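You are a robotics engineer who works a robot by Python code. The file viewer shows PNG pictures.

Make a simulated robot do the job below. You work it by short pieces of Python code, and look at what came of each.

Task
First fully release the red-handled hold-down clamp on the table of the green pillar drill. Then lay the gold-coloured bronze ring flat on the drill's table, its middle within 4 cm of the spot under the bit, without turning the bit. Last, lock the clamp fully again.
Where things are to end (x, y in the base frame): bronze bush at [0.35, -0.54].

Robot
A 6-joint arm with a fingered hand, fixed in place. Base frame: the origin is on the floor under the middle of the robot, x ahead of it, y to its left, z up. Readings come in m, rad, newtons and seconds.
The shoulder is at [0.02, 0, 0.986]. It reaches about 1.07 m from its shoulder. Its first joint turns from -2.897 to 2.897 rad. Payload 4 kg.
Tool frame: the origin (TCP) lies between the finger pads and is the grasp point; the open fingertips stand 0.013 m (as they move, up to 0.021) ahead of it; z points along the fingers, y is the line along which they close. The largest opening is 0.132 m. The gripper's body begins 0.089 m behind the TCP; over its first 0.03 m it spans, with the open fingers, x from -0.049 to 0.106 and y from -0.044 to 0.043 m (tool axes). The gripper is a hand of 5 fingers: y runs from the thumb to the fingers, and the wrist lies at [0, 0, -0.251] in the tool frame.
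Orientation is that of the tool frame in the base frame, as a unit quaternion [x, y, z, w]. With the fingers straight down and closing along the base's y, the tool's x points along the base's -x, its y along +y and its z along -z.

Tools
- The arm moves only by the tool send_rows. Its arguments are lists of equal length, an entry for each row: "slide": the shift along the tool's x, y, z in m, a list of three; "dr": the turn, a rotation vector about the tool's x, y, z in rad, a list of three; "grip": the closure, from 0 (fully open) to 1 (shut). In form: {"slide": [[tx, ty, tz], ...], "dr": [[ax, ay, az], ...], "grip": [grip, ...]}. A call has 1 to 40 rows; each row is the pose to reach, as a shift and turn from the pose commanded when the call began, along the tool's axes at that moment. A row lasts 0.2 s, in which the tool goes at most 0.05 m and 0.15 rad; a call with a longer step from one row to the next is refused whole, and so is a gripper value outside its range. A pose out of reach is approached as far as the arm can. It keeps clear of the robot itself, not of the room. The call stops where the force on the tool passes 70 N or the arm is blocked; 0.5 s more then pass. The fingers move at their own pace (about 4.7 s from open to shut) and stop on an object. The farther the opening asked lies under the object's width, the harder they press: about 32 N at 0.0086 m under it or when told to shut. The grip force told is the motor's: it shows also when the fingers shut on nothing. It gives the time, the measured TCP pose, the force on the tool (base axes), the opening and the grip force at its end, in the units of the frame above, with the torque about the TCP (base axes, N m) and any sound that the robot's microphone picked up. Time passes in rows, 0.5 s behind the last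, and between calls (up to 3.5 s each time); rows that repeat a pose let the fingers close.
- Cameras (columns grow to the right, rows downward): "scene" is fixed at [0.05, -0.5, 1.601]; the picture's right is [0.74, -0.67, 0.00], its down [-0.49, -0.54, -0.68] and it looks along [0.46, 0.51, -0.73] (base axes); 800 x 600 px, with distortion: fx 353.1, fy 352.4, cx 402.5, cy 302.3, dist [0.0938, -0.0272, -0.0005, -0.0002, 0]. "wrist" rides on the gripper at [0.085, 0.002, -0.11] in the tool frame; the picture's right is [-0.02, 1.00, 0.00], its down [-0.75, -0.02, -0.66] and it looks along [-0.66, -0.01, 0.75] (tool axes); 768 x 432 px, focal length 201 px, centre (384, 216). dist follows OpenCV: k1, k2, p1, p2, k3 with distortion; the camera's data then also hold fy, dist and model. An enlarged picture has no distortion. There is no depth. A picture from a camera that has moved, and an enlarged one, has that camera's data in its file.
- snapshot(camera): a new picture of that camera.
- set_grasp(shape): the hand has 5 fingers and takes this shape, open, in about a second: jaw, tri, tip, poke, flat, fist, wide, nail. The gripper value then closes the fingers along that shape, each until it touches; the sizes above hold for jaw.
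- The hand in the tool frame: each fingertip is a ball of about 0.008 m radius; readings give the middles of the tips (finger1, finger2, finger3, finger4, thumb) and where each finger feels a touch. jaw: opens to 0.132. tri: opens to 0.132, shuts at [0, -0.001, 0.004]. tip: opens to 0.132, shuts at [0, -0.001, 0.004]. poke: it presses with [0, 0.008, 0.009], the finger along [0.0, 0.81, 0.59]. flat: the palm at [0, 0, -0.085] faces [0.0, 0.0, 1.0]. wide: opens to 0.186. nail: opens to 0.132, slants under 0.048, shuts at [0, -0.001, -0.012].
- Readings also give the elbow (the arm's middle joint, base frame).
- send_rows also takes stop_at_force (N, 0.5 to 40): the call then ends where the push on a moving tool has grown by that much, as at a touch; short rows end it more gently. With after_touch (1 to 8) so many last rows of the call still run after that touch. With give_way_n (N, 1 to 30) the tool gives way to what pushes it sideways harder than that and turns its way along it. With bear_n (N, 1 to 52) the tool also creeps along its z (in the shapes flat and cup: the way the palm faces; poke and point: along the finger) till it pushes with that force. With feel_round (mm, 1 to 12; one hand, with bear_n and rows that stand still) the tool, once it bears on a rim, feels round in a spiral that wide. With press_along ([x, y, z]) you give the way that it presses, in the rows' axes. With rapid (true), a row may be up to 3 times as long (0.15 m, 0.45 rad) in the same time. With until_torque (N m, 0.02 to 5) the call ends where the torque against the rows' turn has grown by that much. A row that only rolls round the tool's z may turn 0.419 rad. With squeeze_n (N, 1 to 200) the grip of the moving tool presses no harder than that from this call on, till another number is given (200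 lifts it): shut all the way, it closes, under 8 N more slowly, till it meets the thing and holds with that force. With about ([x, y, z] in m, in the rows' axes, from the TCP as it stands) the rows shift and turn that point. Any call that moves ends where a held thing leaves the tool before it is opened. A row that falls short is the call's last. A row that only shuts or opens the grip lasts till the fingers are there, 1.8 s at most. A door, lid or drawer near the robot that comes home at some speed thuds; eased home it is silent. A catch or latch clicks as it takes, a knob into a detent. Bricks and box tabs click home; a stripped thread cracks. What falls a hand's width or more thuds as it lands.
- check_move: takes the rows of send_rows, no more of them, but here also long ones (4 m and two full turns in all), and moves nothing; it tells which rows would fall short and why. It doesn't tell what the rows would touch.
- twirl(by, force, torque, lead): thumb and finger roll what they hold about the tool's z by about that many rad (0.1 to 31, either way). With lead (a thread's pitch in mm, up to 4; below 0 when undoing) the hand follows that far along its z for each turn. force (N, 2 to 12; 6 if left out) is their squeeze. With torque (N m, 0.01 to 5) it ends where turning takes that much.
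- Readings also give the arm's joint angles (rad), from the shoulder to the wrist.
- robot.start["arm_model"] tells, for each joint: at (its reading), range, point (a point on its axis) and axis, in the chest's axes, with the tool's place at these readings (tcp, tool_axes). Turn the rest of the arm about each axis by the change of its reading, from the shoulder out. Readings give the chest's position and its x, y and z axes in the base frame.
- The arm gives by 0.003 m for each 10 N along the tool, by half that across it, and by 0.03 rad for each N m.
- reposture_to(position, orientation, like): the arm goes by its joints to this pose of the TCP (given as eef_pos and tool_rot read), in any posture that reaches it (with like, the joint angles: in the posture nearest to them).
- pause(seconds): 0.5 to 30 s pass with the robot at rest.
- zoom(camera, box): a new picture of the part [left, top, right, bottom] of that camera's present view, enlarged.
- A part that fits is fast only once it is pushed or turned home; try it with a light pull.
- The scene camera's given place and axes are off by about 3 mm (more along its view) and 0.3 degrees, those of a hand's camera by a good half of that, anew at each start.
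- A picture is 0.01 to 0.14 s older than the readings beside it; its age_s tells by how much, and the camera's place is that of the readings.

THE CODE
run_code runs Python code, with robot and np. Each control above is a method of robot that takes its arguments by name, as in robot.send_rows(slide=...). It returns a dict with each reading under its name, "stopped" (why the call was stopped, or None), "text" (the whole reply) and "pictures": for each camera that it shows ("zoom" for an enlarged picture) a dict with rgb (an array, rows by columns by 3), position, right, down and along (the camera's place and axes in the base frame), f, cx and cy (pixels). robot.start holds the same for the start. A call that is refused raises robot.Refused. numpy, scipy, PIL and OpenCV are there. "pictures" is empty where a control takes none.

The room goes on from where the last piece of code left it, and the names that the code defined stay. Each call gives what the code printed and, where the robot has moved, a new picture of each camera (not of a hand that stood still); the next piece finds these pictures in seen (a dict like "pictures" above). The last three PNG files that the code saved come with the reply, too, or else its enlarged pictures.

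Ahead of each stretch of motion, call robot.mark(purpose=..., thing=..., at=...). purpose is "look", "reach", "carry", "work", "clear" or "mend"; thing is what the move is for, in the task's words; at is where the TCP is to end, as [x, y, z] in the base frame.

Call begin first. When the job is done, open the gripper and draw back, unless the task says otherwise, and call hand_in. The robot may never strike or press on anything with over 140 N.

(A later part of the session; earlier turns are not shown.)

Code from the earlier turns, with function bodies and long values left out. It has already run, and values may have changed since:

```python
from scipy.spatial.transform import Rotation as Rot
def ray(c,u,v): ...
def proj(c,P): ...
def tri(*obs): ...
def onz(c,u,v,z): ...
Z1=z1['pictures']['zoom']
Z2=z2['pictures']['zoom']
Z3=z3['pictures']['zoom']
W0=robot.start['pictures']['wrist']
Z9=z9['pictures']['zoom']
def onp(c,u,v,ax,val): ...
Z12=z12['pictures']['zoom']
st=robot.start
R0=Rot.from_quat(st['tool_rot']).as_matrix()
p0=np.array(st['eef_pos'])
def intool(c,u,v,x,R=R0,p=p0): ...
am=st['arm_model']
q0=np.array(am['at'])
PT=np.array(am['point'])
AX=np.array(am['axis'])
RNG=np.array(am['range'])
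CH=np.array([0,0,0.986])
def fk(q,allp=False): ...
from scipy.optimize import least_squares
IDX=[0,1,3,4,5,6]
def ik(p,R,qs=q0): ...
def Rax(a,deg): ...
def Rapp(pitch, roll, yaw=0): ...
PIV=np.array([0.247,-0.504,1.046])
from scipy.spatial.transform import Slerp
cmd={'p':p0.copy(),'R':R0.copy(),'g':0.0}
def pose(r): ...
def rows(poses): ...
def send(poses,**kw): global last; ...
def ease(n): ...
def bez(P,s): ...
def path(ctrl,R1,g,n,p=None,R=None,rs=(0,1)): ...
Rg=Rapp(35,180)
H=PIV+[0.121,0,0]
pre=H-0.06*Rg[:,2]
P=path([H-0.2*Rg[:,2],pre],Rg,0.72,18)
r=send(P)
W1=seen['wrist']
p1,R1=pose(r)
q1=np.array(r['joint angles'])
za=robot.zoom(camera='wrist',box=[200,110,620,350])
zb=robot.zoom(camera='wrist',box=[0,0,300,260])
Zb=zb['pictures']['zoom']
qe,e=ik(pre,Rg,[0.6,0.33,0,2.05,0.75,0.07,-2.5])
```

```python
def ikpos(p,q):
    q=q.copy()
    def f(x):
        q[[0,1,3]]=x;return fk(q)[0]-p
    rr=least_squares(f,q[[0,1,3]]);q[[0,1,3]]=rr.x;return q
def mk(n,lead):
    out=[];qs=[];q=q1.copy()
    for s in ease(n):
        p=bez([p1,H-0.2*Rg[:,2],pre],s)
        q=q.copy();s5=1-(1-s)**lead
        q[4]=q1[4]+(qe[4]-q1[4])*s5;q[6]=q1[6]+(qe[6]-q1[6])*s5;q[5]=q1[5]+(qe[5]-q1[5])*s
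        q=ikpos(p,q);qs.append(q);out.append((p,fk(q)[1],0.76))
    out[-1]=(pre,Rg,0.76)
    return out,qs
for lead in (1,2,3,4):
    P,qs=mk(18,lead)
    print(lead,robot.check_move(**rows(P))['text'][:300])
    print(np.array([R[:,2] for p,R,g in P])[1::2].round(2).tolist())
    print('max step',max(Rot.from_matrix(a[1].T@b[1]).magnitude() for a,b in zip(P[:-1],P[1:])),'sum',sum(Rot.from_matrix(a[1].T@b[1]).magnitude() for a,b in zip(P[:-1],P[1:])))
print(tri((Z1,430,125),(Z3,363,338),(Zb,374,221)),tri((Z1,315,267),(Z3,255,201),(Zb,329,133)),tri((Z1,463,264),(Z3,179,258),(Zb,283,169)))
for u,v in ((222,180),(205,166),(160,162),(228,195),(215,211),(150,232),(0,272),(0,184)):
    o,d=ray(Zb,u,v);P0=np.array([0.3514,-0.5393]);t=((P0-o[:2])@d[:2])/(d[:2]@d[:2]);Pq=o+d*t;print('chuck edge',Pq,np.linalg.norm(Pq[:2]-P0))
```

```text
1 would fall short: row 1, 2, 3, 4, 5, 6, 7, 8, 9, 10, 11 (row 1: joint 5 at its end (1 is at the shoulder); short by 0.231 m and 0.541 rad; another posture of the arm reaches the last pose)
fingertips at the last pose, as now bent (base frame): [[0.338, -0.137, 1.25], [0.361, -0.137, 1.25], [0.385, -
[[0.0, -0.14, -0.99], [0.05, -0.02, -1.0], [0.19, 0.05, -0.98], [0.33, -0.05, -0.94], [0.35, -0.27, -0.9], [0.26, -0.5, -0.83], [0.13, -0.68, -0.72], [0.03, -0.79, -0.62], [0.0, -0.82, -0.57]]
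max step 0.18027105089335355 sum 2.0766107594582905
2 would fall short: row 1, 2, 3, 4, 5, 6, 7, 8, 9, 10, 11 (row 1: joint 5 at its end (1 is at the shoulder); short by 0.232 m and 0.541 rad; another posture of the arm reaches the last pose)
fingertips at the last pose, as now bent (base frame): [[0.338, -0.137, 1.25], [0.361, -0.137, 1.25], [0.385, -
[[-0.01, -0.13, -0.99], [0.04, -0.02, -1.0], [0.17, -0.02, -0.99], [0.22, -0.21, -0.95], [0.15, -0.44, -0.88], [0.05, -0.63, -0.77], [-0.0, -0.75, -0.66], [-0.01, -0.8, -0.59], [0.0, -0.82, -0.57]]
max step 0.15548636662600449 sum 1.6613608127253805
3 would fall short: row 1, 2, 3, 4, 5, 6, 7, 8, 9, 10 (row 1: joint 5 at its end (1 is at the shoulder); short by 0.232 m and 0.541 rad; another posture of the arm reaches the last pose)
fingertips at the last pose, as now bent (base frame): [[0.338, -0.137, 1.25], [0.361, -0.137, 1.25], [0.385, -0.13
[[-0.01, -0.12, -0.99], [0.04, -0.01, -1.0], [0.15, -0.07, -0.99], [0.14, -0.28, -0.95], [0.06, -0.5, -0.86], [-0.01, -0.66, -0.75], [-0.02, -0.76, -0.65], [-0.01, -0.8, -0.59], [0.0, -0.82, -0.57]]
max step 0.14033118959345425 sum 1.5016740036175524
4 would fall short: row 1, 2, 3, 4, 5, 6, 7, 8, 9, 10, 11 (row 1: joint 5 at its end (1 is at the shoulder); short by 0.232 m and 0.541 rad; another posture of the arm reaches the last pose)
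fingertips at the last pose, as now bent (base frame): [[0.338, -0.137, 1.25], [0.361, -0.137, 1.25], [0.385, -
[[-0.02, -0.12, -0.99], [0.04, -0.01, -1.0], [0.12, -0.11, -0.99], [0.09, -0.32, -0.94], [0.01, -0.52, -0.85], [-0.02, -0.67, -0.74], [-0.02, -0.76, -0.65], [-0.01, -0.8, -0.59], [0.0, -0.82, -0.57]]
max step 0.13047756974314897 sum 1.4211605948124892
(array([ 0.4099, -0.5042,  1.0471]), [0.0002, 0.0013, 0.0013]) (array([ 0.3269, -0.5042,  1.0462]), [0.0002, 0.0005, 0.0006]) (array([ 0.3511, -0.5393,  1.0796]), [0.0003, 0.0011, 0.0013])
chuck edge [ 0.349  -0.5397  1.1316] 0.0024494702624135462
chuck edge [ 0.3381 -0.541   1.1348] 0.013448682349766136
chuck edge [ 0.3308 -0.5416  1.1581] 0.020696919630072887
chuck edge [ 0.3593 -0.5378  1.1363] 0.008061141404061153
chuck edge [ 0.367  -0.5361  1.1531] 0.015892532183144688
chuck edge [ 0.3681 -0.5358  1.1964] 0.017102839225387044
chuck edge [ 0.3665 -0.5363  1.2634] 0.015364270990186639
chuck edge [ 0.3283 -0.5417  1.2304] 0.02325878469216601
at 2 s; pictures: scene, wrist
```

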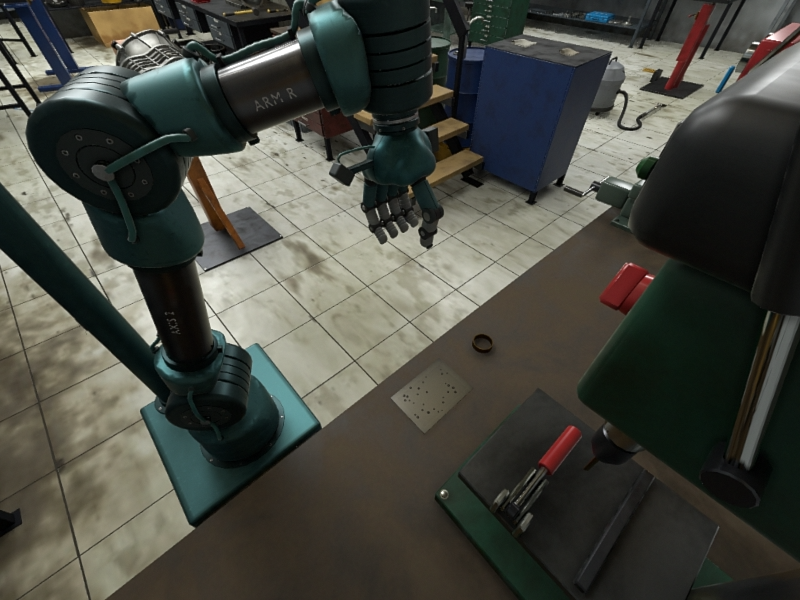

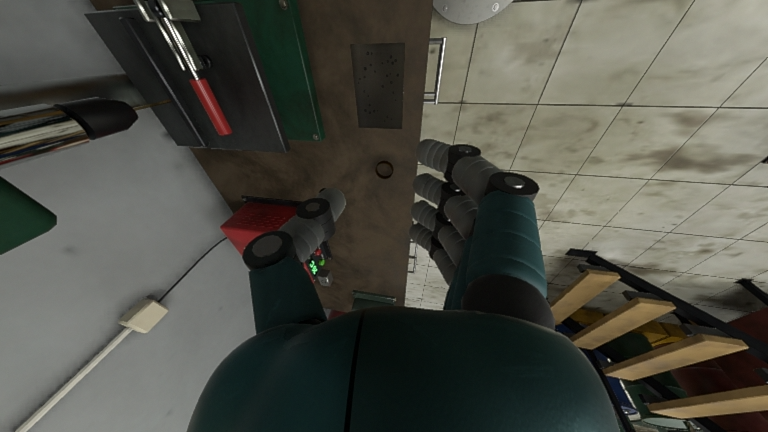

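```python
print(r['stopped'])
cmd['p'],cmd['R']=p1.copy(),R1.copy()
c=robot.check_move(slide=[[0,0,0]],dr=[[0,0,0]],grip=[0.72]);print(c)
print((R1@np.array(r['fingertips']).T).T+p1)
for lead in (2,3,4,6):
    P,qs=mk(18,lead)
    print(lead,robot.check_move(**rows(P))['text'][:400])
    print('max step',max(Rot.from_matrix(a[1].T@b[1]).magnitude() for a,b in zip(P[:-1],P[1:])),np.abs(np.diff(qs,axis=0)).max(0))
```

```text
None
{'stopped': None, 'text': 'every row is in reach\nfingertips at the last pose, as now bent (base frame): [[0.338, -0.137, 1.25], [0.361, -0.137, 1.25], [0.385, -0.137, 1.25], [0.408, -0.137, 1.25], [0.373, -0.197, 1.263]]', 'every row is in reach': '', 'fingertips at the last pose, as now bent (base frame)': [[0.338, -0.137, 1.25], [0.361, -0.137, 1.25], [0.385, -0.137, 1.25], [0.408, -0.137, 1.25], [0.373, -0.197, 1.263]], 'pictures': {}}
[[ 0.3381 -0.1365  1.2505]
 [ 0.3609 -0.136   1.2496]
 [ 0.3855 -0.1363  1.2494]
 [ 0.4082 -0.1361  1.2492]
 [ 0.3732 -0.1955  1.2633]]
2 every row is in reach
fingertips at the last pose, as now bent (base frame): [[0.334, -0.444, 1.055], [0.357, -0.444, 1.055], [0.381, -0.444, 1.055], [0.404, -0.444, 1.055], [0.369, -0.477, 1.107]]
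max step 0.15548636662600449 [0.0631 0.0489 0.     0.0829 0.2574 0.1354 0.2056]
3 every row is in reach
fingertips at the last pose, as now bent (base frame): [[0.334, -0.444, 1.055], [0.357, -0.444, 1.055], [0.381, -0.444, 1.055], [0.404, -0.444, 1.055], [0.369, -0.477, 1.107]]
max step 0.14033118959345425 [0.0592 0.0421 0.     0.0783 0.3081 0.1354 0.246 ]
4 every row is in reach
fingertips at the last pose, as now bent (base frame): [[0.334, -0.444, 1.055], [0.357, -0.444, 1.055], [0.381, -0.444, 1.055], [0.404, -0.444, 1.055], [0.369, -0.477, 1.107]]
max step 0.13047756974314897 [0.0562 0.0361 0.     0.0732 0.3504 0.1354 0.2798]
6 would fall short: row 5, 6, 7, 8, 9, 10, 11, 12, 13, 14, 15, 16, 17, 18 (row 5: the arm can't take that pose from this posture; short by 0.025 m and 0.07 rad; another posture of the arm reaches the last pose)
fingertips at the last pose, as now bent (base frame): [[0.334, -0.444, 1.055], [0.357, -0.444, 1.055], [0.381, -0.444, 1.055], [0.404, -0.444, 1.055], [0.369, -0.477, 1.107]]
max step 0.11630252475594692 [0.0538 0.0352 0.     0.0692 0.4257 0.1354 0.3399]
at 2 s; pictures: scene, wrist
```

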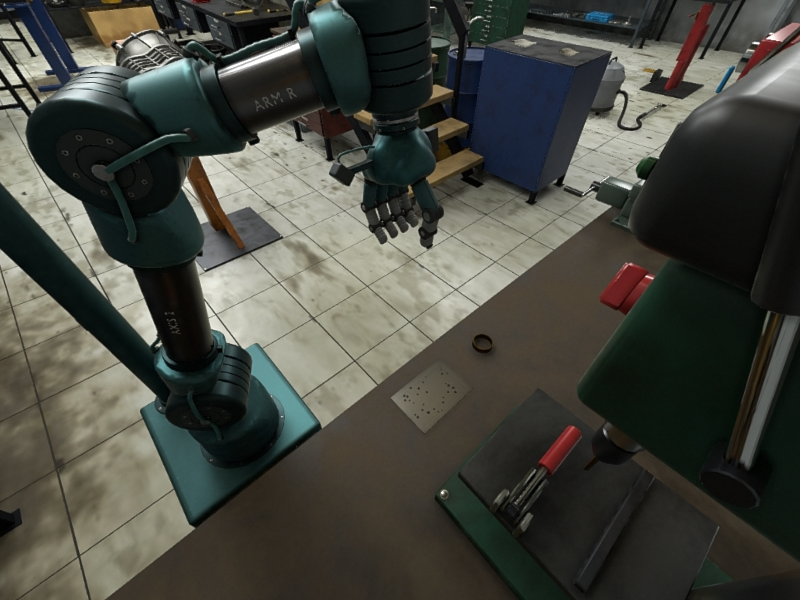

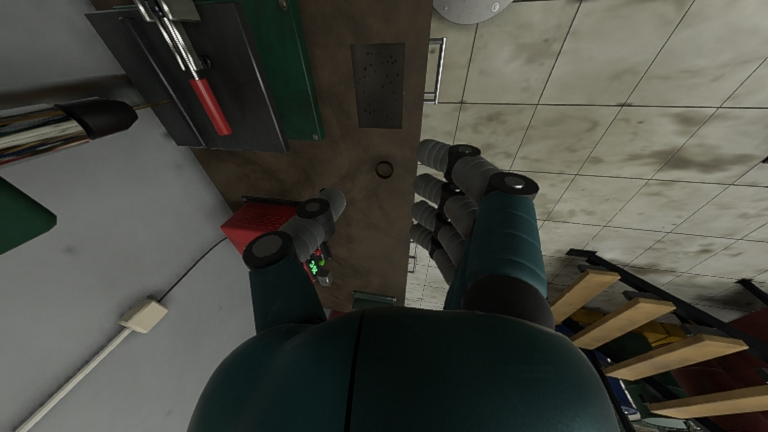

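```python
def send(poses,check=True,**kw):
    global last
    if check:
        t=robot.check_move(**rows(poses))['text']
        if not t.startswith('every row is in reach'): raise RuntimeError(t)
    r=robot.send_rows(**rows(poses),**kw);last=r
    if r['stopped'] or 'out of reach' in r['text']:
        cmd['p'],cmd['R']=pose(r);cmd['g']=poses[-1][2];print('RESYNC',r['stopped'])
    else:
        cmd['p'],cmd['R'],cmd['g']=np.array(poses[-1][0]),poses[-1][1],poses[-1][2]
    print('\n'.join(l for l in r['text'].split('\n') if not l.startswith('chest')));p,R=pose(r)
    print('err',p-poses[-1][0],Rot.from_matrix(R@poses[-1][1].T).as_rotvec())
    return r
Rg=Rapp(40,180);H=PIV+[0.121,0,0]
pre=H-0.05*Rg[:,2]
qe,e=ik(pre,Rg,qe)
P,qs=mk(18,3)
robot.mark(purpose='reach',thing='red handle of the hold-down clamp',at=H.tolist())
r=send(P)
```

```text
time_s: 6.3
eef_pos: [0.3687, -0.4686, 1.0776]
tool_rot: [0.0, 0.907, -0.421, 0.003]
wrist_force: [0.0, 0.5, -0.4]
torque: [-0.01, 0.01, -0.01]
finger_gap: 0.032
finger_force: 0.1
shape: jaw
fingertips: [[0.0353, 0.0236, 0.0049], [0.0121, 0.0242, 0.0049], [-0.0116, 0.0234, 0.0046], [-0.0346, 0.024, 0.0046], [-0.0005, -0.0258, 0.0027]]
joint angles: [0.539, 0.251, 0.0, 1.988, 0.745, 0.262, -2.555]
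elbow: [0.1522, -0.0778, 1.4162]
joints allow a turn about the tool's z of: [5.411, -0.349]
err [ 0.0007 -0.0029 -0.0005] [ 0.0035 -0.0054  0.0025]
at 6 s; pictures: scene, wrist
```

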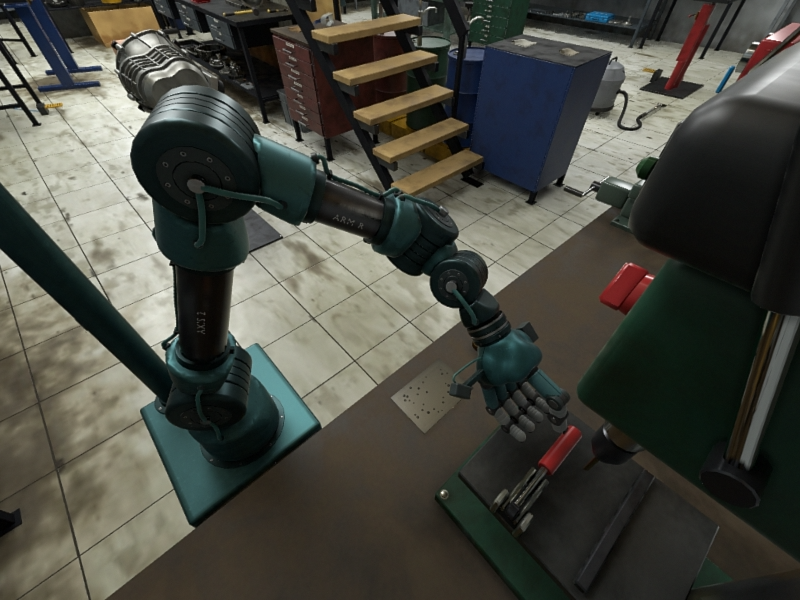

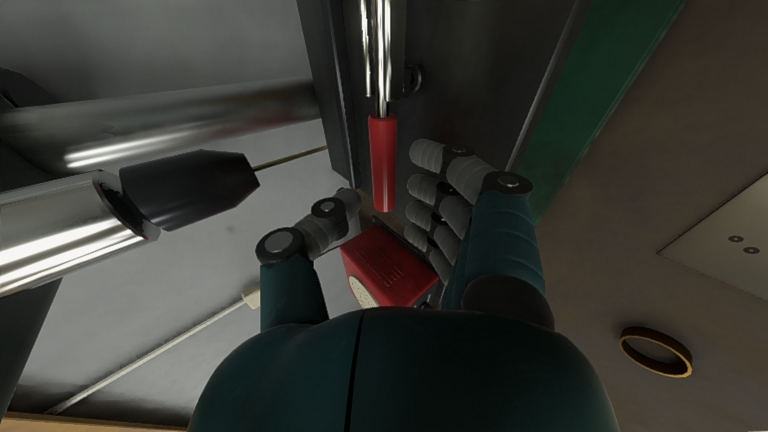

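```python
W2=seen['wrist'];S2=seen['scene'];p2,R2=pose(r)
zc=robot.zoom(camera='wrist',box=[200,0,560,230]);Zc=zc['pictures']['zoom']
zd=robot.zoom(camera='scene',box=[450,360,650,540]);Zd=zd['pictures']['zoom']
print(zc['text'])
def getcmd(n=24,seed=0):
    # read the commanded pose back from check_move (moves nothing)
    rng=np.random.default_rng(seed);ft=np.array(last['fingertips']);A=[];B=[]
    for i in range(n):
        s=rng.uniform(-0.09,0.09,3)*(i>0)
        c=robot.check_move(slide=[s.tolist()],dr=[[0,0,0]],grip=[cmd['g']])
        if not c['text'].startswith('every'):continue
        A.append(ft+s);B.append(np.array(c['fingertips at the last pose, as now bent (base frame)']))
    A=np.vstack(A);B=np.vstack(B)
    Rr,_=Rot.align_vectors(B-B.mean(0),A-A.mean(0));Rr=Rr.as_matrix();pp=B.mean(0)-Rr@A.mean(0)
    print('n',len(A)//5,'res',np.abs((Rr@A.T).T+pp-B).max().round(4),'cmd',pp,'dp',pp-cmd['p'],'dR',Rot.from_matrix(Rr@cmd['R'].T).as_rotvec())
    return pp,Rr
pc,Rc=getcmd()
print(tri((Z1,430,125),(W2,384.5,205)),tri((Z1,315,267),(W2,382.5,118)),tri((Z1,463,264),(W2,327,148)))
print('chuck bottom',onp(W2,252,170,1,-0.5393))
for u,v in ((243,153),(200,150),(120,170),(260,186),(235,206),(165,231),(100,170),(155,239)):
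    o,d=ray(W2,u,v);P0=np.array([0.3505,-0.5393]);t=((P0-o[:2])@d[:2])/(d[:2]@d[:2]);Pq=o+d*t;print('chuck edge',Pq,np.linalg.norm(Pq[:2]-P0).round(4))
print('ring',tri((Z2,380,290),(W2,657,353)))
```

```text
1.88 times; it has an f, cx and cy of its own
n 24 res 0.001 cmd [ 0.3687 -0.4664  1.0778] dp [ 0.0007 -0.0007 -0.0004] dR [ 0.0004 -0.0026  0.0002]
(array([ 0.4086, -0.5043,  1.0491]), [0.0002, 0.0002]) (array([ 0.3269, -0.5041,  1.0485]), [0.0012, 0.0012]) (array([ 0.3512, -0.539 ,  1.0806]), [0.0008, 0.0008])
chuck bottom [ 0.3512 -0.5393  1.1386]
chuck edge [ 0.3401 -0.5429  1.1386] 0.011
chuck edge [ 0.3327 -0.5446  1.1586] 0.0186
chuck edge [ 0.3332 -0.5445  1.1937] 0.0181
chuck edge [ 0.3615 -0.5337  1.139 ] 0.0123
chuck edge [ 0.3672 -0.5299  1.1583] 0.0191
chuck edge [ 0.3668 -0.5303  1.1949] 0.0186
chuck edge [ 0.3312 -0.5448  1.1996] 0.0201
chuck edge [ 0.3686 -0.5289  1.2004] 0.0208
ring (array([ 0.5778, -0.2289,  0.8521]), [0.0007, 0.0007])
at 6 s; pictures: scene, wrist, 033_zoom.png, 034_zoom.png
```

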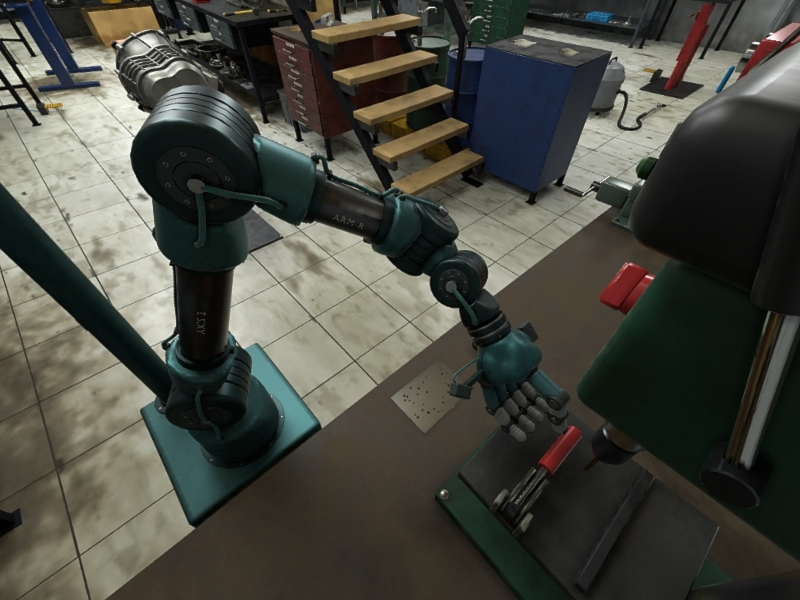

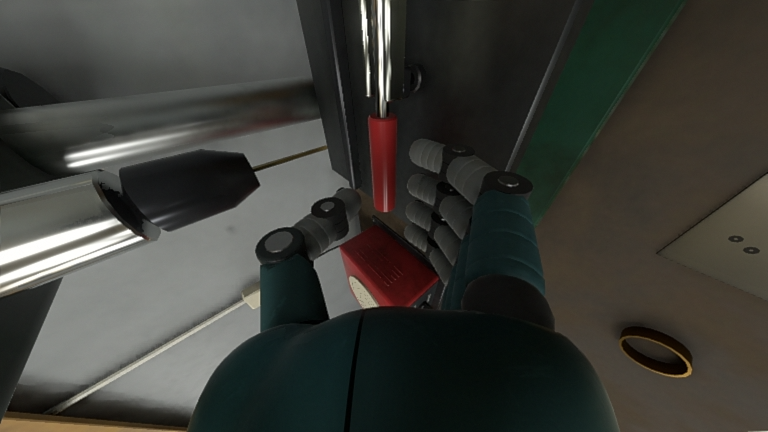

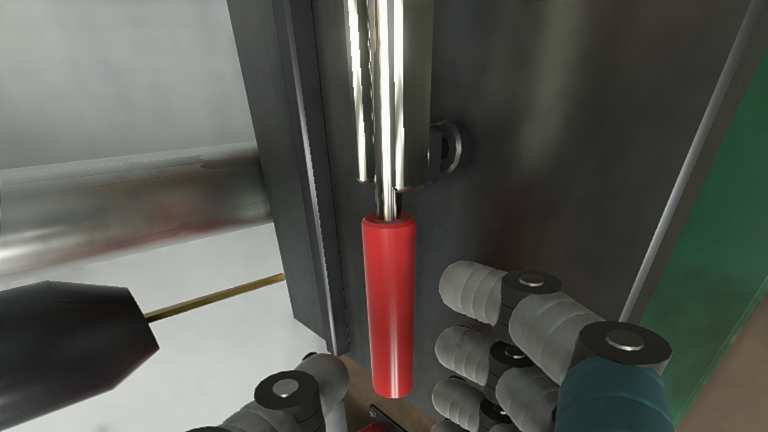

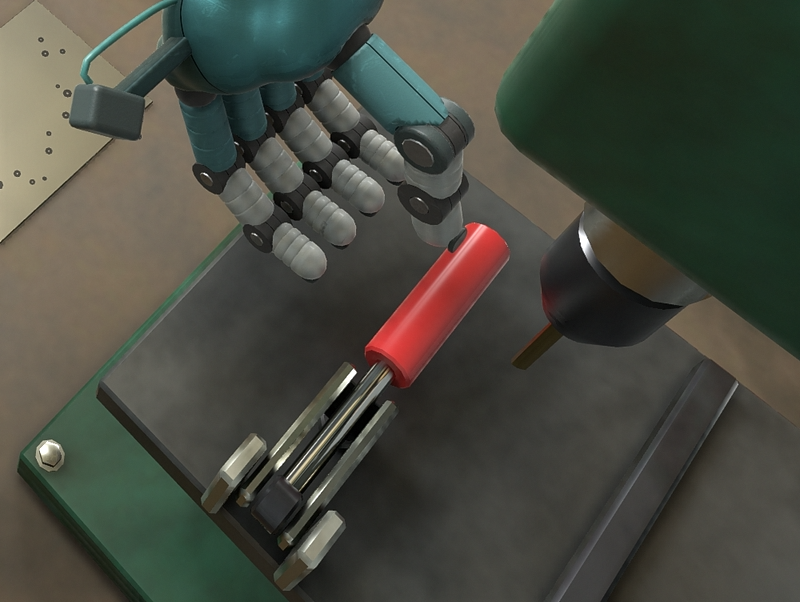

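```python
print(W2['position'],Zc['position'],W2['along'],Zc['along'])
camt=R2.T@(W2['position']-p2);camR=R2.T@np.c_[W2['right'],W2['down'],W2['along']]
print(camt,R0.T@(W0['position']-p0),R1.T@(W1['position']-p1))
def posefromcam(c):
    R=np.c_[c['right'],c['down'],c['along']]@camR.T;R=Rot.from_matrix(R).as_matrix();return c['position']-R@camt,R
pr,Rr=posefromcam(Zc);print('rest pose',pr,Rot.from_matrix(Rr@Rg.T).as_rotvec())
ft=np.array([[0.035,0.0238,0.005],[0.0118,0.0238,0.005],[-0.0118,0.0238,0.005],[0,-0.0258,0.003]])
for f,uv in zip(ft,((308,262),(338,228),(367,196),(441,226))):
    print(proj(Zd,pr+Rr@f),proj(Zd,pc+Rc@f),uv,proj(Zc,pr+Rr@f))
print('start',tri((Z1,315,267),(Zc,389,221)),'end',tri((Z1,430,125),(Zc,392,386)),'bit',tri((Z1,463,264),(Zc,284,277)))
print('wrist only start',tri((Z3,255,201),(Zb,329,133),(Zc,389,221)),'bit',tri((Z3,179,258),(Zb,283,169),(Zc,284,277)))
for v,(a,b) in ((225,(362,416)),(385,(371,413))):
    o,d=ray(Zc,a,v);o,d2=ray(Zc,b,v);Pm=onp(Zc,(a+b)/2,v,1,-0.5042);print(Pm,np.linalg.norm(Pm-o)*np.linalg.norm(d-d2),Rr.T@(Pm-pr))
print('table edge',onp(Zc,690,155,1,-0.4205),'pad',onp(Zc,446,148,1,-0.5042))
```

```text
[ 0.2848 -0.3829  1.1486] [ 0.2848 -0.3829  1.1486] [ 0.6604 -0.5831 -0.4731] [ 0.6604 -0.5831 -0.4731]
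[ 0.0833  0.0009 -0.1117] [ 0.085   0.0015 -0.1124] [ 0.0868  0.0013 -0.1118]
rest pose [ 0.3687 -0.4686  1.0776] [ 0.0035 -0.0054  0.0025]
[312.6417 268.1458] [308.6391 264.4173] (308, 262) [467.5013 277.479 ]
[342.4353 234.5378] [338.5229 231.08  ] (338, 228) [460.1045 341.1003]
[371.6192 201.6175] [367.7948 198.4255] (367, 196) [454.1193 392.5804]
[442.4371 229.3667] [437.9544 225.3767] (441, 226) [324.8856 373.2122]
start (array([ 0.3268, -0.5041,  1.0484]), [0.0011, 0.0011]) end (array([ 0.4087, -0.5042,  1.0495]), [0.0001, 0.0001]) bit (array([ 0.3509, -0.5391,  1.0807]), [0.0006, 0.0006])
wrist only start (array([ 0.3265, -0.4995,  1.0511]), [0.0012, 0.0, 0.0012]) bit (array([ 0.3507, -0.5366,  1.0818]), [0.0013, 0.0011, 0.0004])
[ 0.3292 -0.5042  1.0489] 0.02098173612173842 [ 0.0398 -0.0012  0.0455]
[ 0.4081 -0.5042  1.0495] 0.02207910138829103 [-0.0391 -0.0014  0.0456]
table edge [ 0.3015 -0.4205  1.021 ] pad [ 0.3071 -0.5042  1.0194]
at 6 s; pictures: none, as the robot has not moved
```

```python
cmd['p'],cmd['R']=pc,Rc
G=pc+Rc@[0,-0.001,0.052]
P=path([G],Rg,0.76,8)+[(G,Rg,0.858)]
r=send(P,stop_at_force=8)
zc=robot.zoom(camera='wrist',box=[250,60,560,280]);Zc=zc['pictures']['zoom']
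zd=robot.zoom(camera='scene',box=[470,380,650,540]);Zd=zd['pictures']['zoom']
```

```text
time_s: 10.1
eef_pos: [0.3692, -0.5086, 1.0454]
tool_rot: [0.0, 0.907, -0.421, 0.003]
wrist_force: [0.3, -1.7, -0.1]
torque: [0.01, -0.01, -0.01]
finger_gap: 0.0207
finger_force: 7.8
shape: jaw
fingertips: [[0.0348, 0.017, 0.005], [0.0126, 0.0176, 0.0049], [-0.0119, 0.017, 0.0051], [-0.0357, 0.0169, 0.0055], [0.0007, -0.0178, 0.0019]]
touch: [[0.035, 0.0111, 0.002], [0.0111, 0.0112, 0.0028], [-0.0116, 0.0111, 0.0018], [-0.0342, 0.0114, 0.0021], [0.0001, -0.0094, 0.0012]]
joint angles: [0.623, 0.335, 0.0, 1.962, 0.681, 0.183, -2.559]
elbow: [0.1689, -0.1087, 1.4019]
joints allow a turn about the tool's z of: [5.411, -0.349]
err [ 0.0004 -0.0017  0.0003] [ 0.0035 -0.0054  0.0025]
at 10 s; pictures: scene, wrist, 062_zoom.png, 063_zoom.png
```

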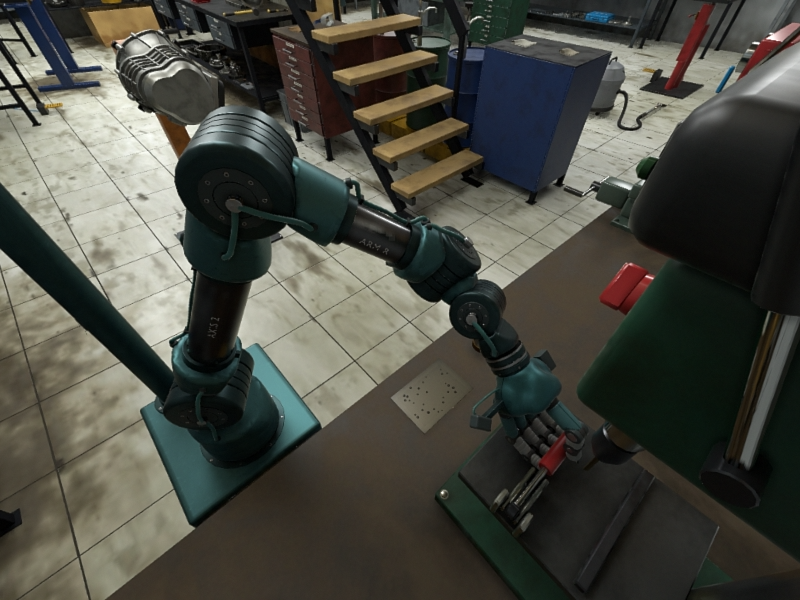

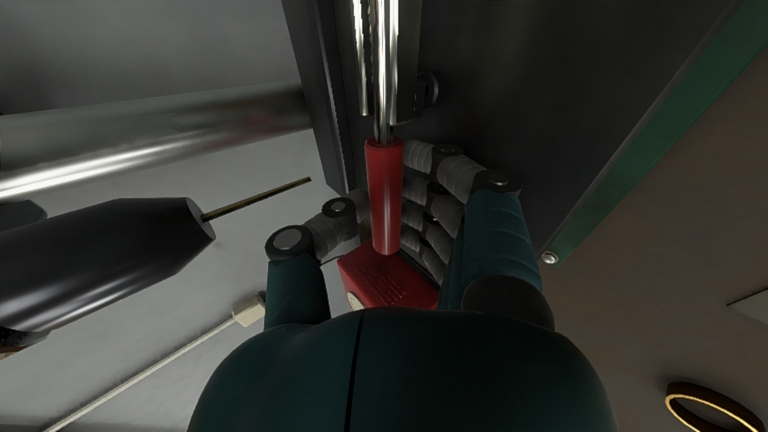

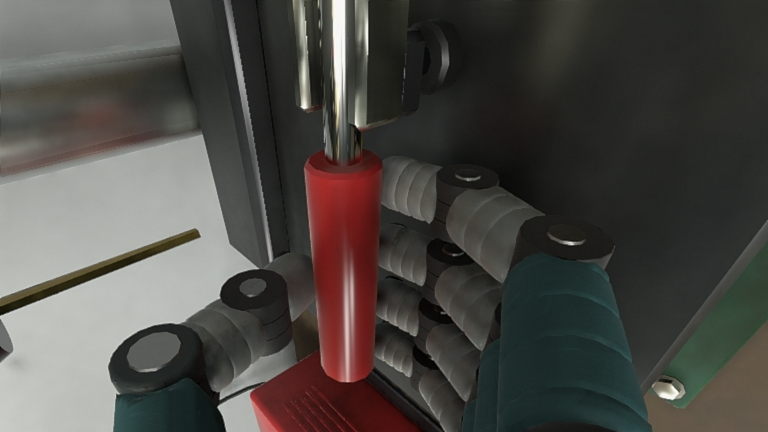

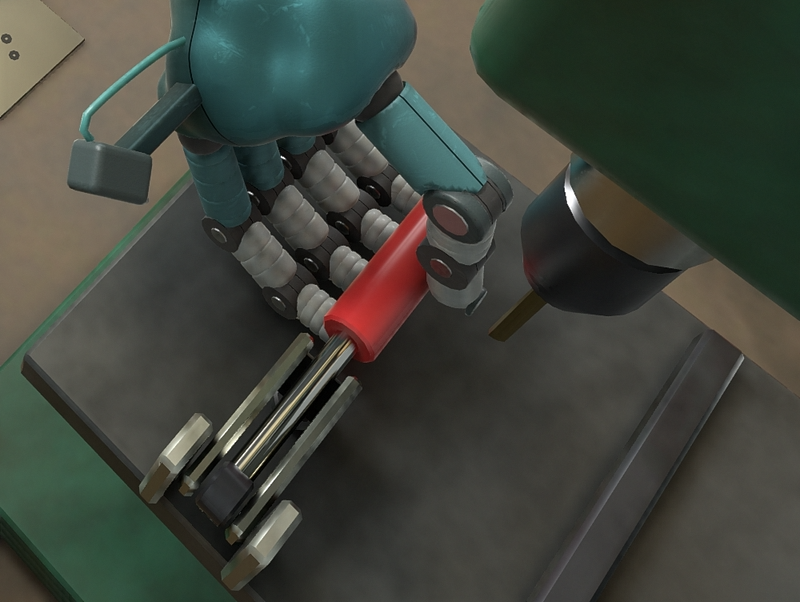

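```python
hT=np.array([0,0.001,-0.002]);Hc=cmd['p']+cmd['R']@hT;print(Hc)
PIV=np.array([0.247,Hc[1],Hc[2]]);rad=Hc[0]-PIV[0]
def pitch_of(a): return np.interp(a,[0,3,20,45,200],[40,39,23,15,15])
def arc(a,g=0.858):
    Ra=Rax([0,-1,0],a);R=Ra@Rapp(pitch_of(a),180)
    return (PIV+Ra@[rad,0,0]-R@hT,R,g)
P=[arc(a) for a in [1,2.5,4.5,7,9.5,12,14.5,17,19.5,22,24.5,27,29.5,32,34.5,37,39.5,42,44,45]]
robot.mark(purpose='work',thing='red handle of the hold-down clamp',at=arc(90)[0].tolist())
r=send(P,stop_at_force=35)
zd=robot.zoom(camera='scene',box=[440,360,650,540]);Zd=zd['pictures']['zoom']
```

```text
[ 0.3688 -0.5047  1.0456]
RESYNC stopped in row 9: the held thing left the tool; the commanded pose is now the measured one
time_s: 12.7
eef_pos: [0.3651, -0.5062, 1.077]
tool_rot: [0.073, 0.84, -0.523, 0.126]
wrist_force: [1.4, 3.8, -8.7]
torque: [0.0, 0.08, 0.02]
finger_gap: 0.0182
finger_force: 0.1
shape: jaw
fingertips: [[0.0348, 0.017, 0.005], [0.0126, 0.0176, 0.0049], [-0.0123, 0.0182, 0.0048], [-0.0354, 0.0182, 0.005], [0.0002, -0.0191, 0.0033]]
touch: [[0.0343, 0.0095, 0.0039], [0.0121, 0.0107, 0.0048], [-0.0124, 0.0107, 0.0043], [-0.0345, 0.0121, 0.004], [-0.0002, -0.0096, 0.0011]]
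joint angles: [0.595, 0.281, 0.0, 2.147, 0.747, -0.19, -2.215]
elbow: [0.1564, -0.0919, 1.4116]
joints allow a turn about the tool's z of: [5.236, -0.698]
stopped in row 9: the held thing left the tool; the commanded pose is now the measured one
err [ 0.0323  0.0007 -0.0551] [0.1657 0.4926 0.1098]
at 13 s; pictures: scene, wrist, 067_zoom.png
```

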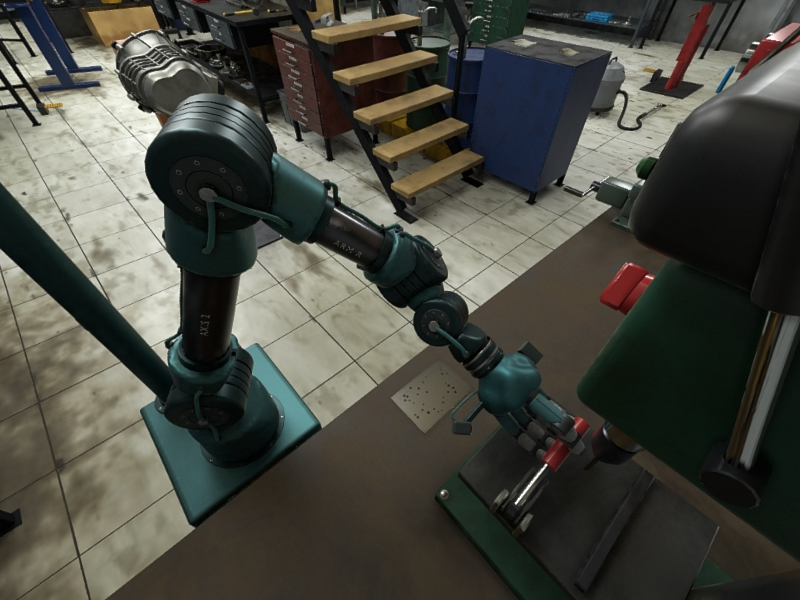

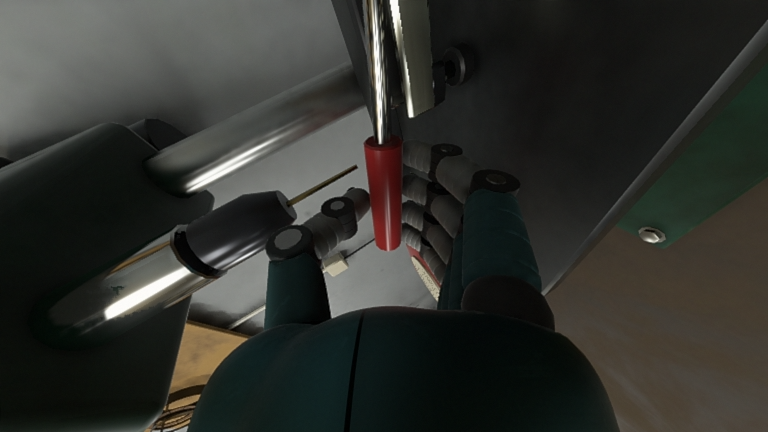

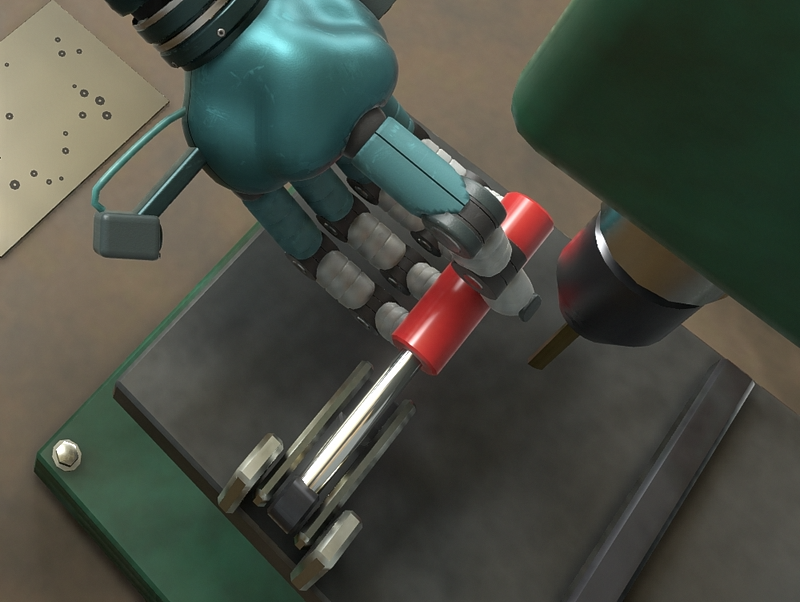

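```python
pc,Rc=getcmd(12)
p3,R3=pose(r)
def ang(p): return np.degrees(np.arctan2(p[2]-PIV[2],p[0]-PIV[0]))
def state(p,R):
    a=np.degrees(np.arctan2(-R[2,0],-R[0,0]));Rl=Rax([0,1,0],a)@R
    return dict(a_rot=round(a,1),pitch=round(np.degrees(np.arctan2(-Rl[2,2],-Rl[1,2])),1),h=(p+R@hT).round(4),a_pos=round(ang(p+R@hT),1),rad=round(float(np.linalg.norm((p+R@hT-PIV)[[0,2]])),4))
print(state(p3,R3),state(pc,Rc))
zc=robot.zoom(camera='wrist',box=[250,30,560,280]);Zc=zc['pictures']['zoom']
W3=seen['wrist']
print(tri((Zd,417,353),(W3,382,143)),tri((Zd,530,212),(W3,388,243)))
print(posefromcam(Zc)[0])
```

```text
n 12 res 0.001 cmd [ 0.3642 -0.5058  1.0802] dp [-0.0009  0.0004  0.0032] dR [-0.0006 -0.0023 -0.0023]
{'a_rot': np.float64(16.7), 'pitch': np.float64(26.3), 'h': array([ 0.3651, -0.504 ,  1.077 ]), 'a_pos': np.float64(14.9), 'rad': 0.1222} {'a_rot': np.float64(16.9), 'pitch': np.float64(26.2), 'h': array([ 0.3642, -0.5036,  1.0801]), 'a_pos': np.float64(16.4), 'rad': 0.1222}
(array([ 0.3244, -0.5043,  1.0686]), [0.0001, 0.0001]) (array([ 0.403 , -0.5035,  1.0895]), [0.0007, 0.0007])
[ 0.3651 -0.5071  1.078 ]
at 13 s; pictures: scene, wrist, 081_zoom.png
```

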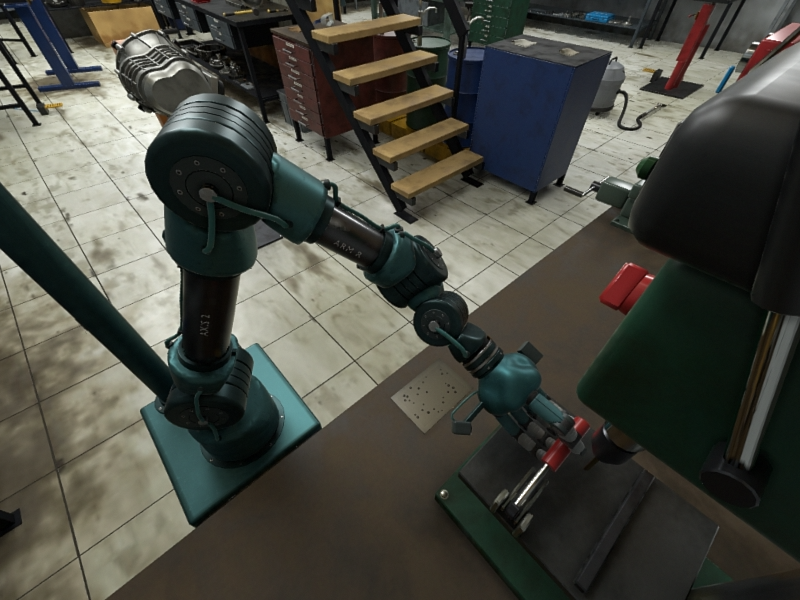

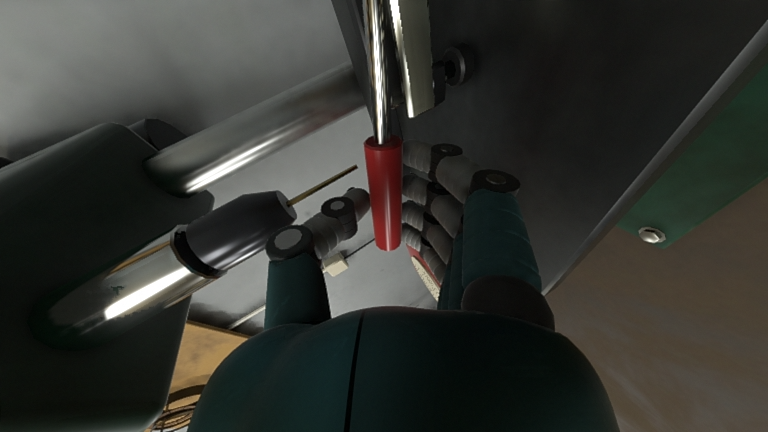

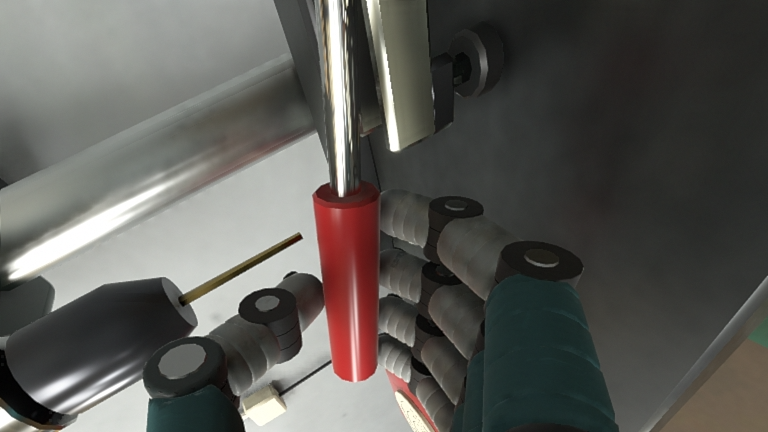

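```python
cmd['p'],cmd['R']=pc,Rc
PIV[1]=-0.5062
def pitch_of(a): return np.interp(a,[0,3,17,30,55,75,200],[40,39,26,19,19,13,13])
P=[arc(a,0.89) for a in [17.5]+list(np.arange(19,60,2.3))+[60]]
r=send(P,stop_at_force=25)
zd=robot.zoom(camera='scene',box=[440,360,650,540]);Zd=zd['pictures']['zoom']
print(state(*pose(r)))
```

```text
time_s: 17.1
eef_pos: [0.3102, -0.5091, 1.1512]
tool_rot: [0.295, 0.699, -0.51, 0.405]
wrist_force: [3.6, -0.8, -5.7]
torque: [-0.01, 0.05, -0.02]
finger_gap: 0.0168
finger_force: 8.0
shape: jaw
fingertips: [[0.0348, 0.0165, 0.0046], [0.0119, 0.0158, 0.0052], [-0.0128, 0.0171, 0.0055], [-0.0355, 0.0171, 0.0046], [0.0002, -0.0157, 0.0018]]
touch: [[0.0342, 0.0103, 0.0009], [0.0111, 0.0114, 0.0027], [-0.0118, 0.0105, 0.002], [-0.0355, 0.0118, 0.0007], [0.0, -0.008, -0.0016]]
joint angles: [0.726, 0.145, 0.0, 2.33, 0.705, -0.593, -1.531]
elbow: [0.1021, -0.0693, 1.4306]
joints allow a turn about the tool's z of: [4.538, -1.396]
err [ 0.0026 -0.0007 -0.0001] [ 0.002  -0.0026  0.0048]
{'a_rot': np.float64(60.1), 'pitch': np.float64(17.8), 'h': array([ 0.3105, -0.5069,  1.151 ]), 'a_pos': np.float64(58.9), 'rad': 0.123}
at 17 s; pictures: scene, wrist, 085_zoom.png
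```

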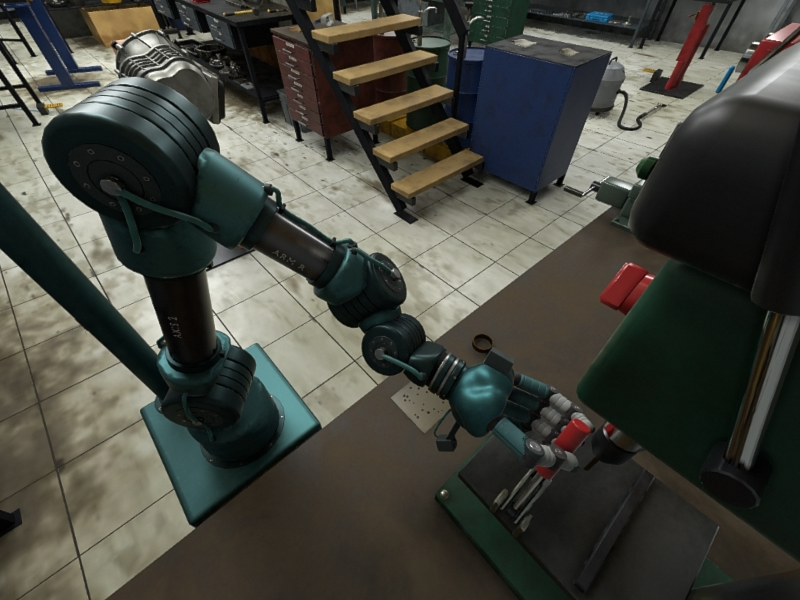

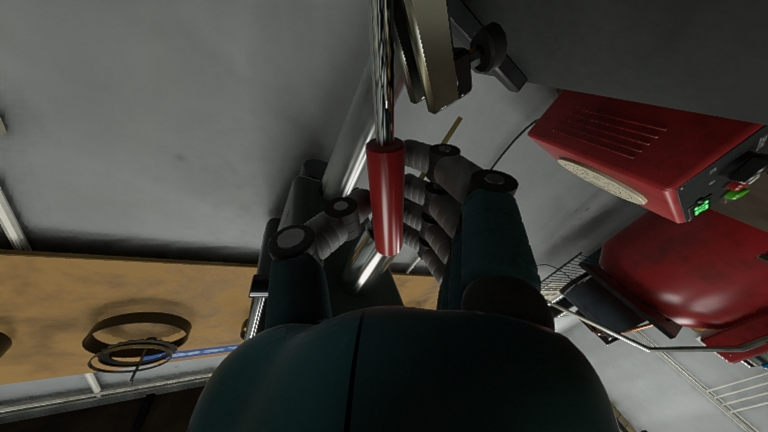

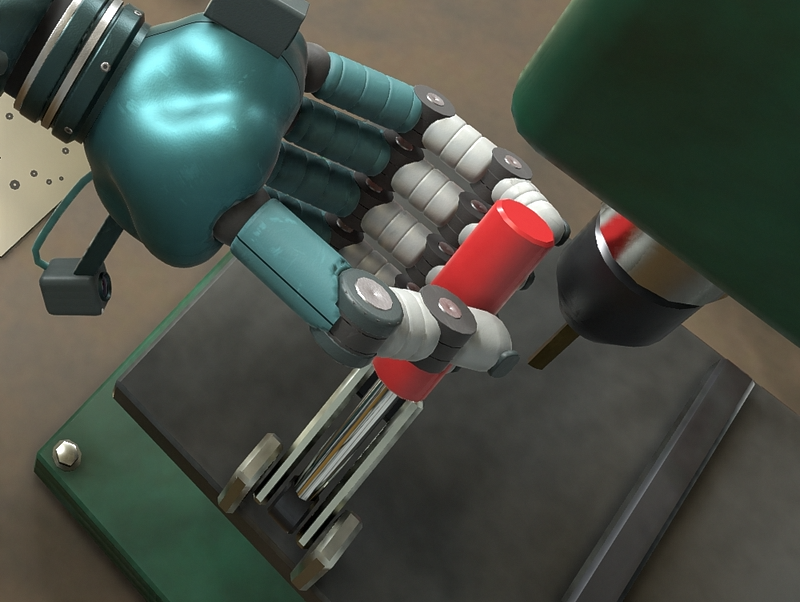

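```python
def pitch_of(a): return np.interp(a,[0,3,17,30,55,80,200],[40,39,26,19,19,11,11])
P=[arc(a,0.89) for a in np.arange(62,117,2.0)]
r=send(P,stop_at_force=9)
zd=robot.zoom(camera='scene',box=[420,360,650,560]);Zd=zd['pictures']['zoom']
print(state(*pose(r)))
```

```text
Traceback (most recent call last):
  File "code18", line 4, in <module>
    r=send(P,stop_at_force=9)
  File "code11", line 6, in send
    if not t.startswith('every row is in reach'): raise RuntimeError(t)
                                                  ^^^^^^^^^^^^^^^^^^^^^
RuntimeError: would fall short: row 26, 27, 28 (row 26: joint 3 at its end (1 is at the shoulder); short by 0.004 m and 0.035 rad; no clear posture reaches the last pose from here; it does with the tool turned by [0.122, 0.0, -0.227] rad about the base axes)
fingertips at the last pose, as now bent (base frame): [[0.223, -0.51, 1.13], [0.213, -0.51, 1.151], [0.204, -0.51, 1.173], [0.194, -0.51, 1.194], [0.179, -0.513, 1.148]]
at 17 s; pictures: scene, wrist
```

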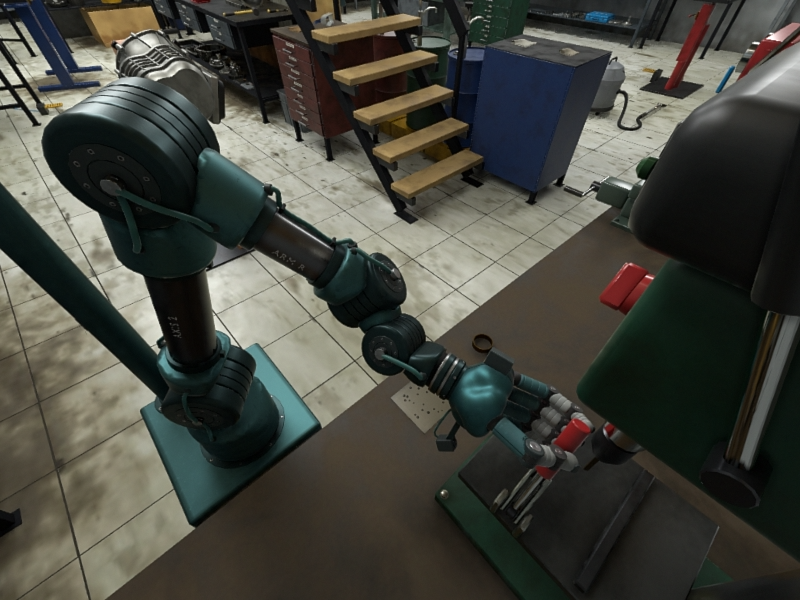

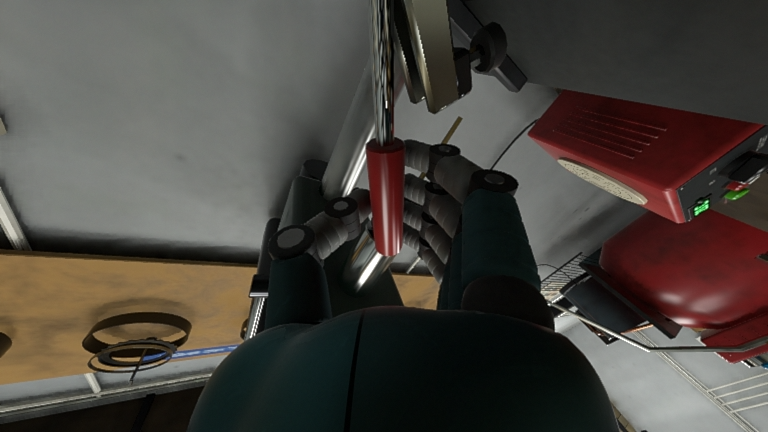

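```python
def pitch_of(a): return np.interp(a,[0,3,17,30,55,80,110,200],[40,39,26,19,19,11,5,5])
P=[arc(a,0.89) for a in np.arange(62,113,2.0)]
r=send(P,stop_at_force=9)
zd=robot.zoom(camera='scene',box=[420,360,650,560]);Zd=zd['pictures']['zoom']
print(state(*pose(r)))
```

```text
RESYNC stopped in row 18: the force on the tool changed by as much as was asked; the commanded pose now lies on the row's line, as far along as the tool got
time_s: 21.2
eef_pos: [0.2467, -0.5103, 1.169]
tool_rot: [0.466, 0.528, -0.453, 0.547]
wrist_force: [3.2, -1.8, -0.9]
torque: [0.03, 0.03, 0.0]
finger_gap: 0.0161
finger_force: 5.9
shape: jaw
fingertips: [[0.0348, 0.0159, 0.0056], [0.0119, 0.0158, 0.0052], [-0.0121, 0.0163, 0.005], [-0.0355, 0.0171, 0.0046], [-0.0008, -0.0172, 0.0028]]
touch: [[0.0339, 0.0089, 0.0014], [0.0104, 0.0098, 0.0023], [-0.0115, 0.0105, 0.0019], [-0.0355, 0.0107, 0.0032], [0.0, -0.0087, 0.0001]]
joint angles: [0.717, 0.195, 0.0, 2.449, 1.061, -0.745, -0.663]
elbow: [0.1159, -0.0841, 1.4224]
joints allow a turn about the tool's z of: [3.665, -2.269]
heard: click
stopped in row 18: the force on the tool changed by as much as was asked; the commanded pose now lies on the row's line, as far along as the tool got
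err [ 0.0461 -0.002   0.0108] [-0.0177  0.3516  0.0671]
{'a_rot': np.float64(91.9), 'pitch': np.float64(9.0), 'h': array([ 0.2474, -0.5082,  1.169 ]), 'a_pos': np.float64(89.8), 'rad': 0.1234}
at 21 s; pictures: scene, wrist, 091_zoom.png
```

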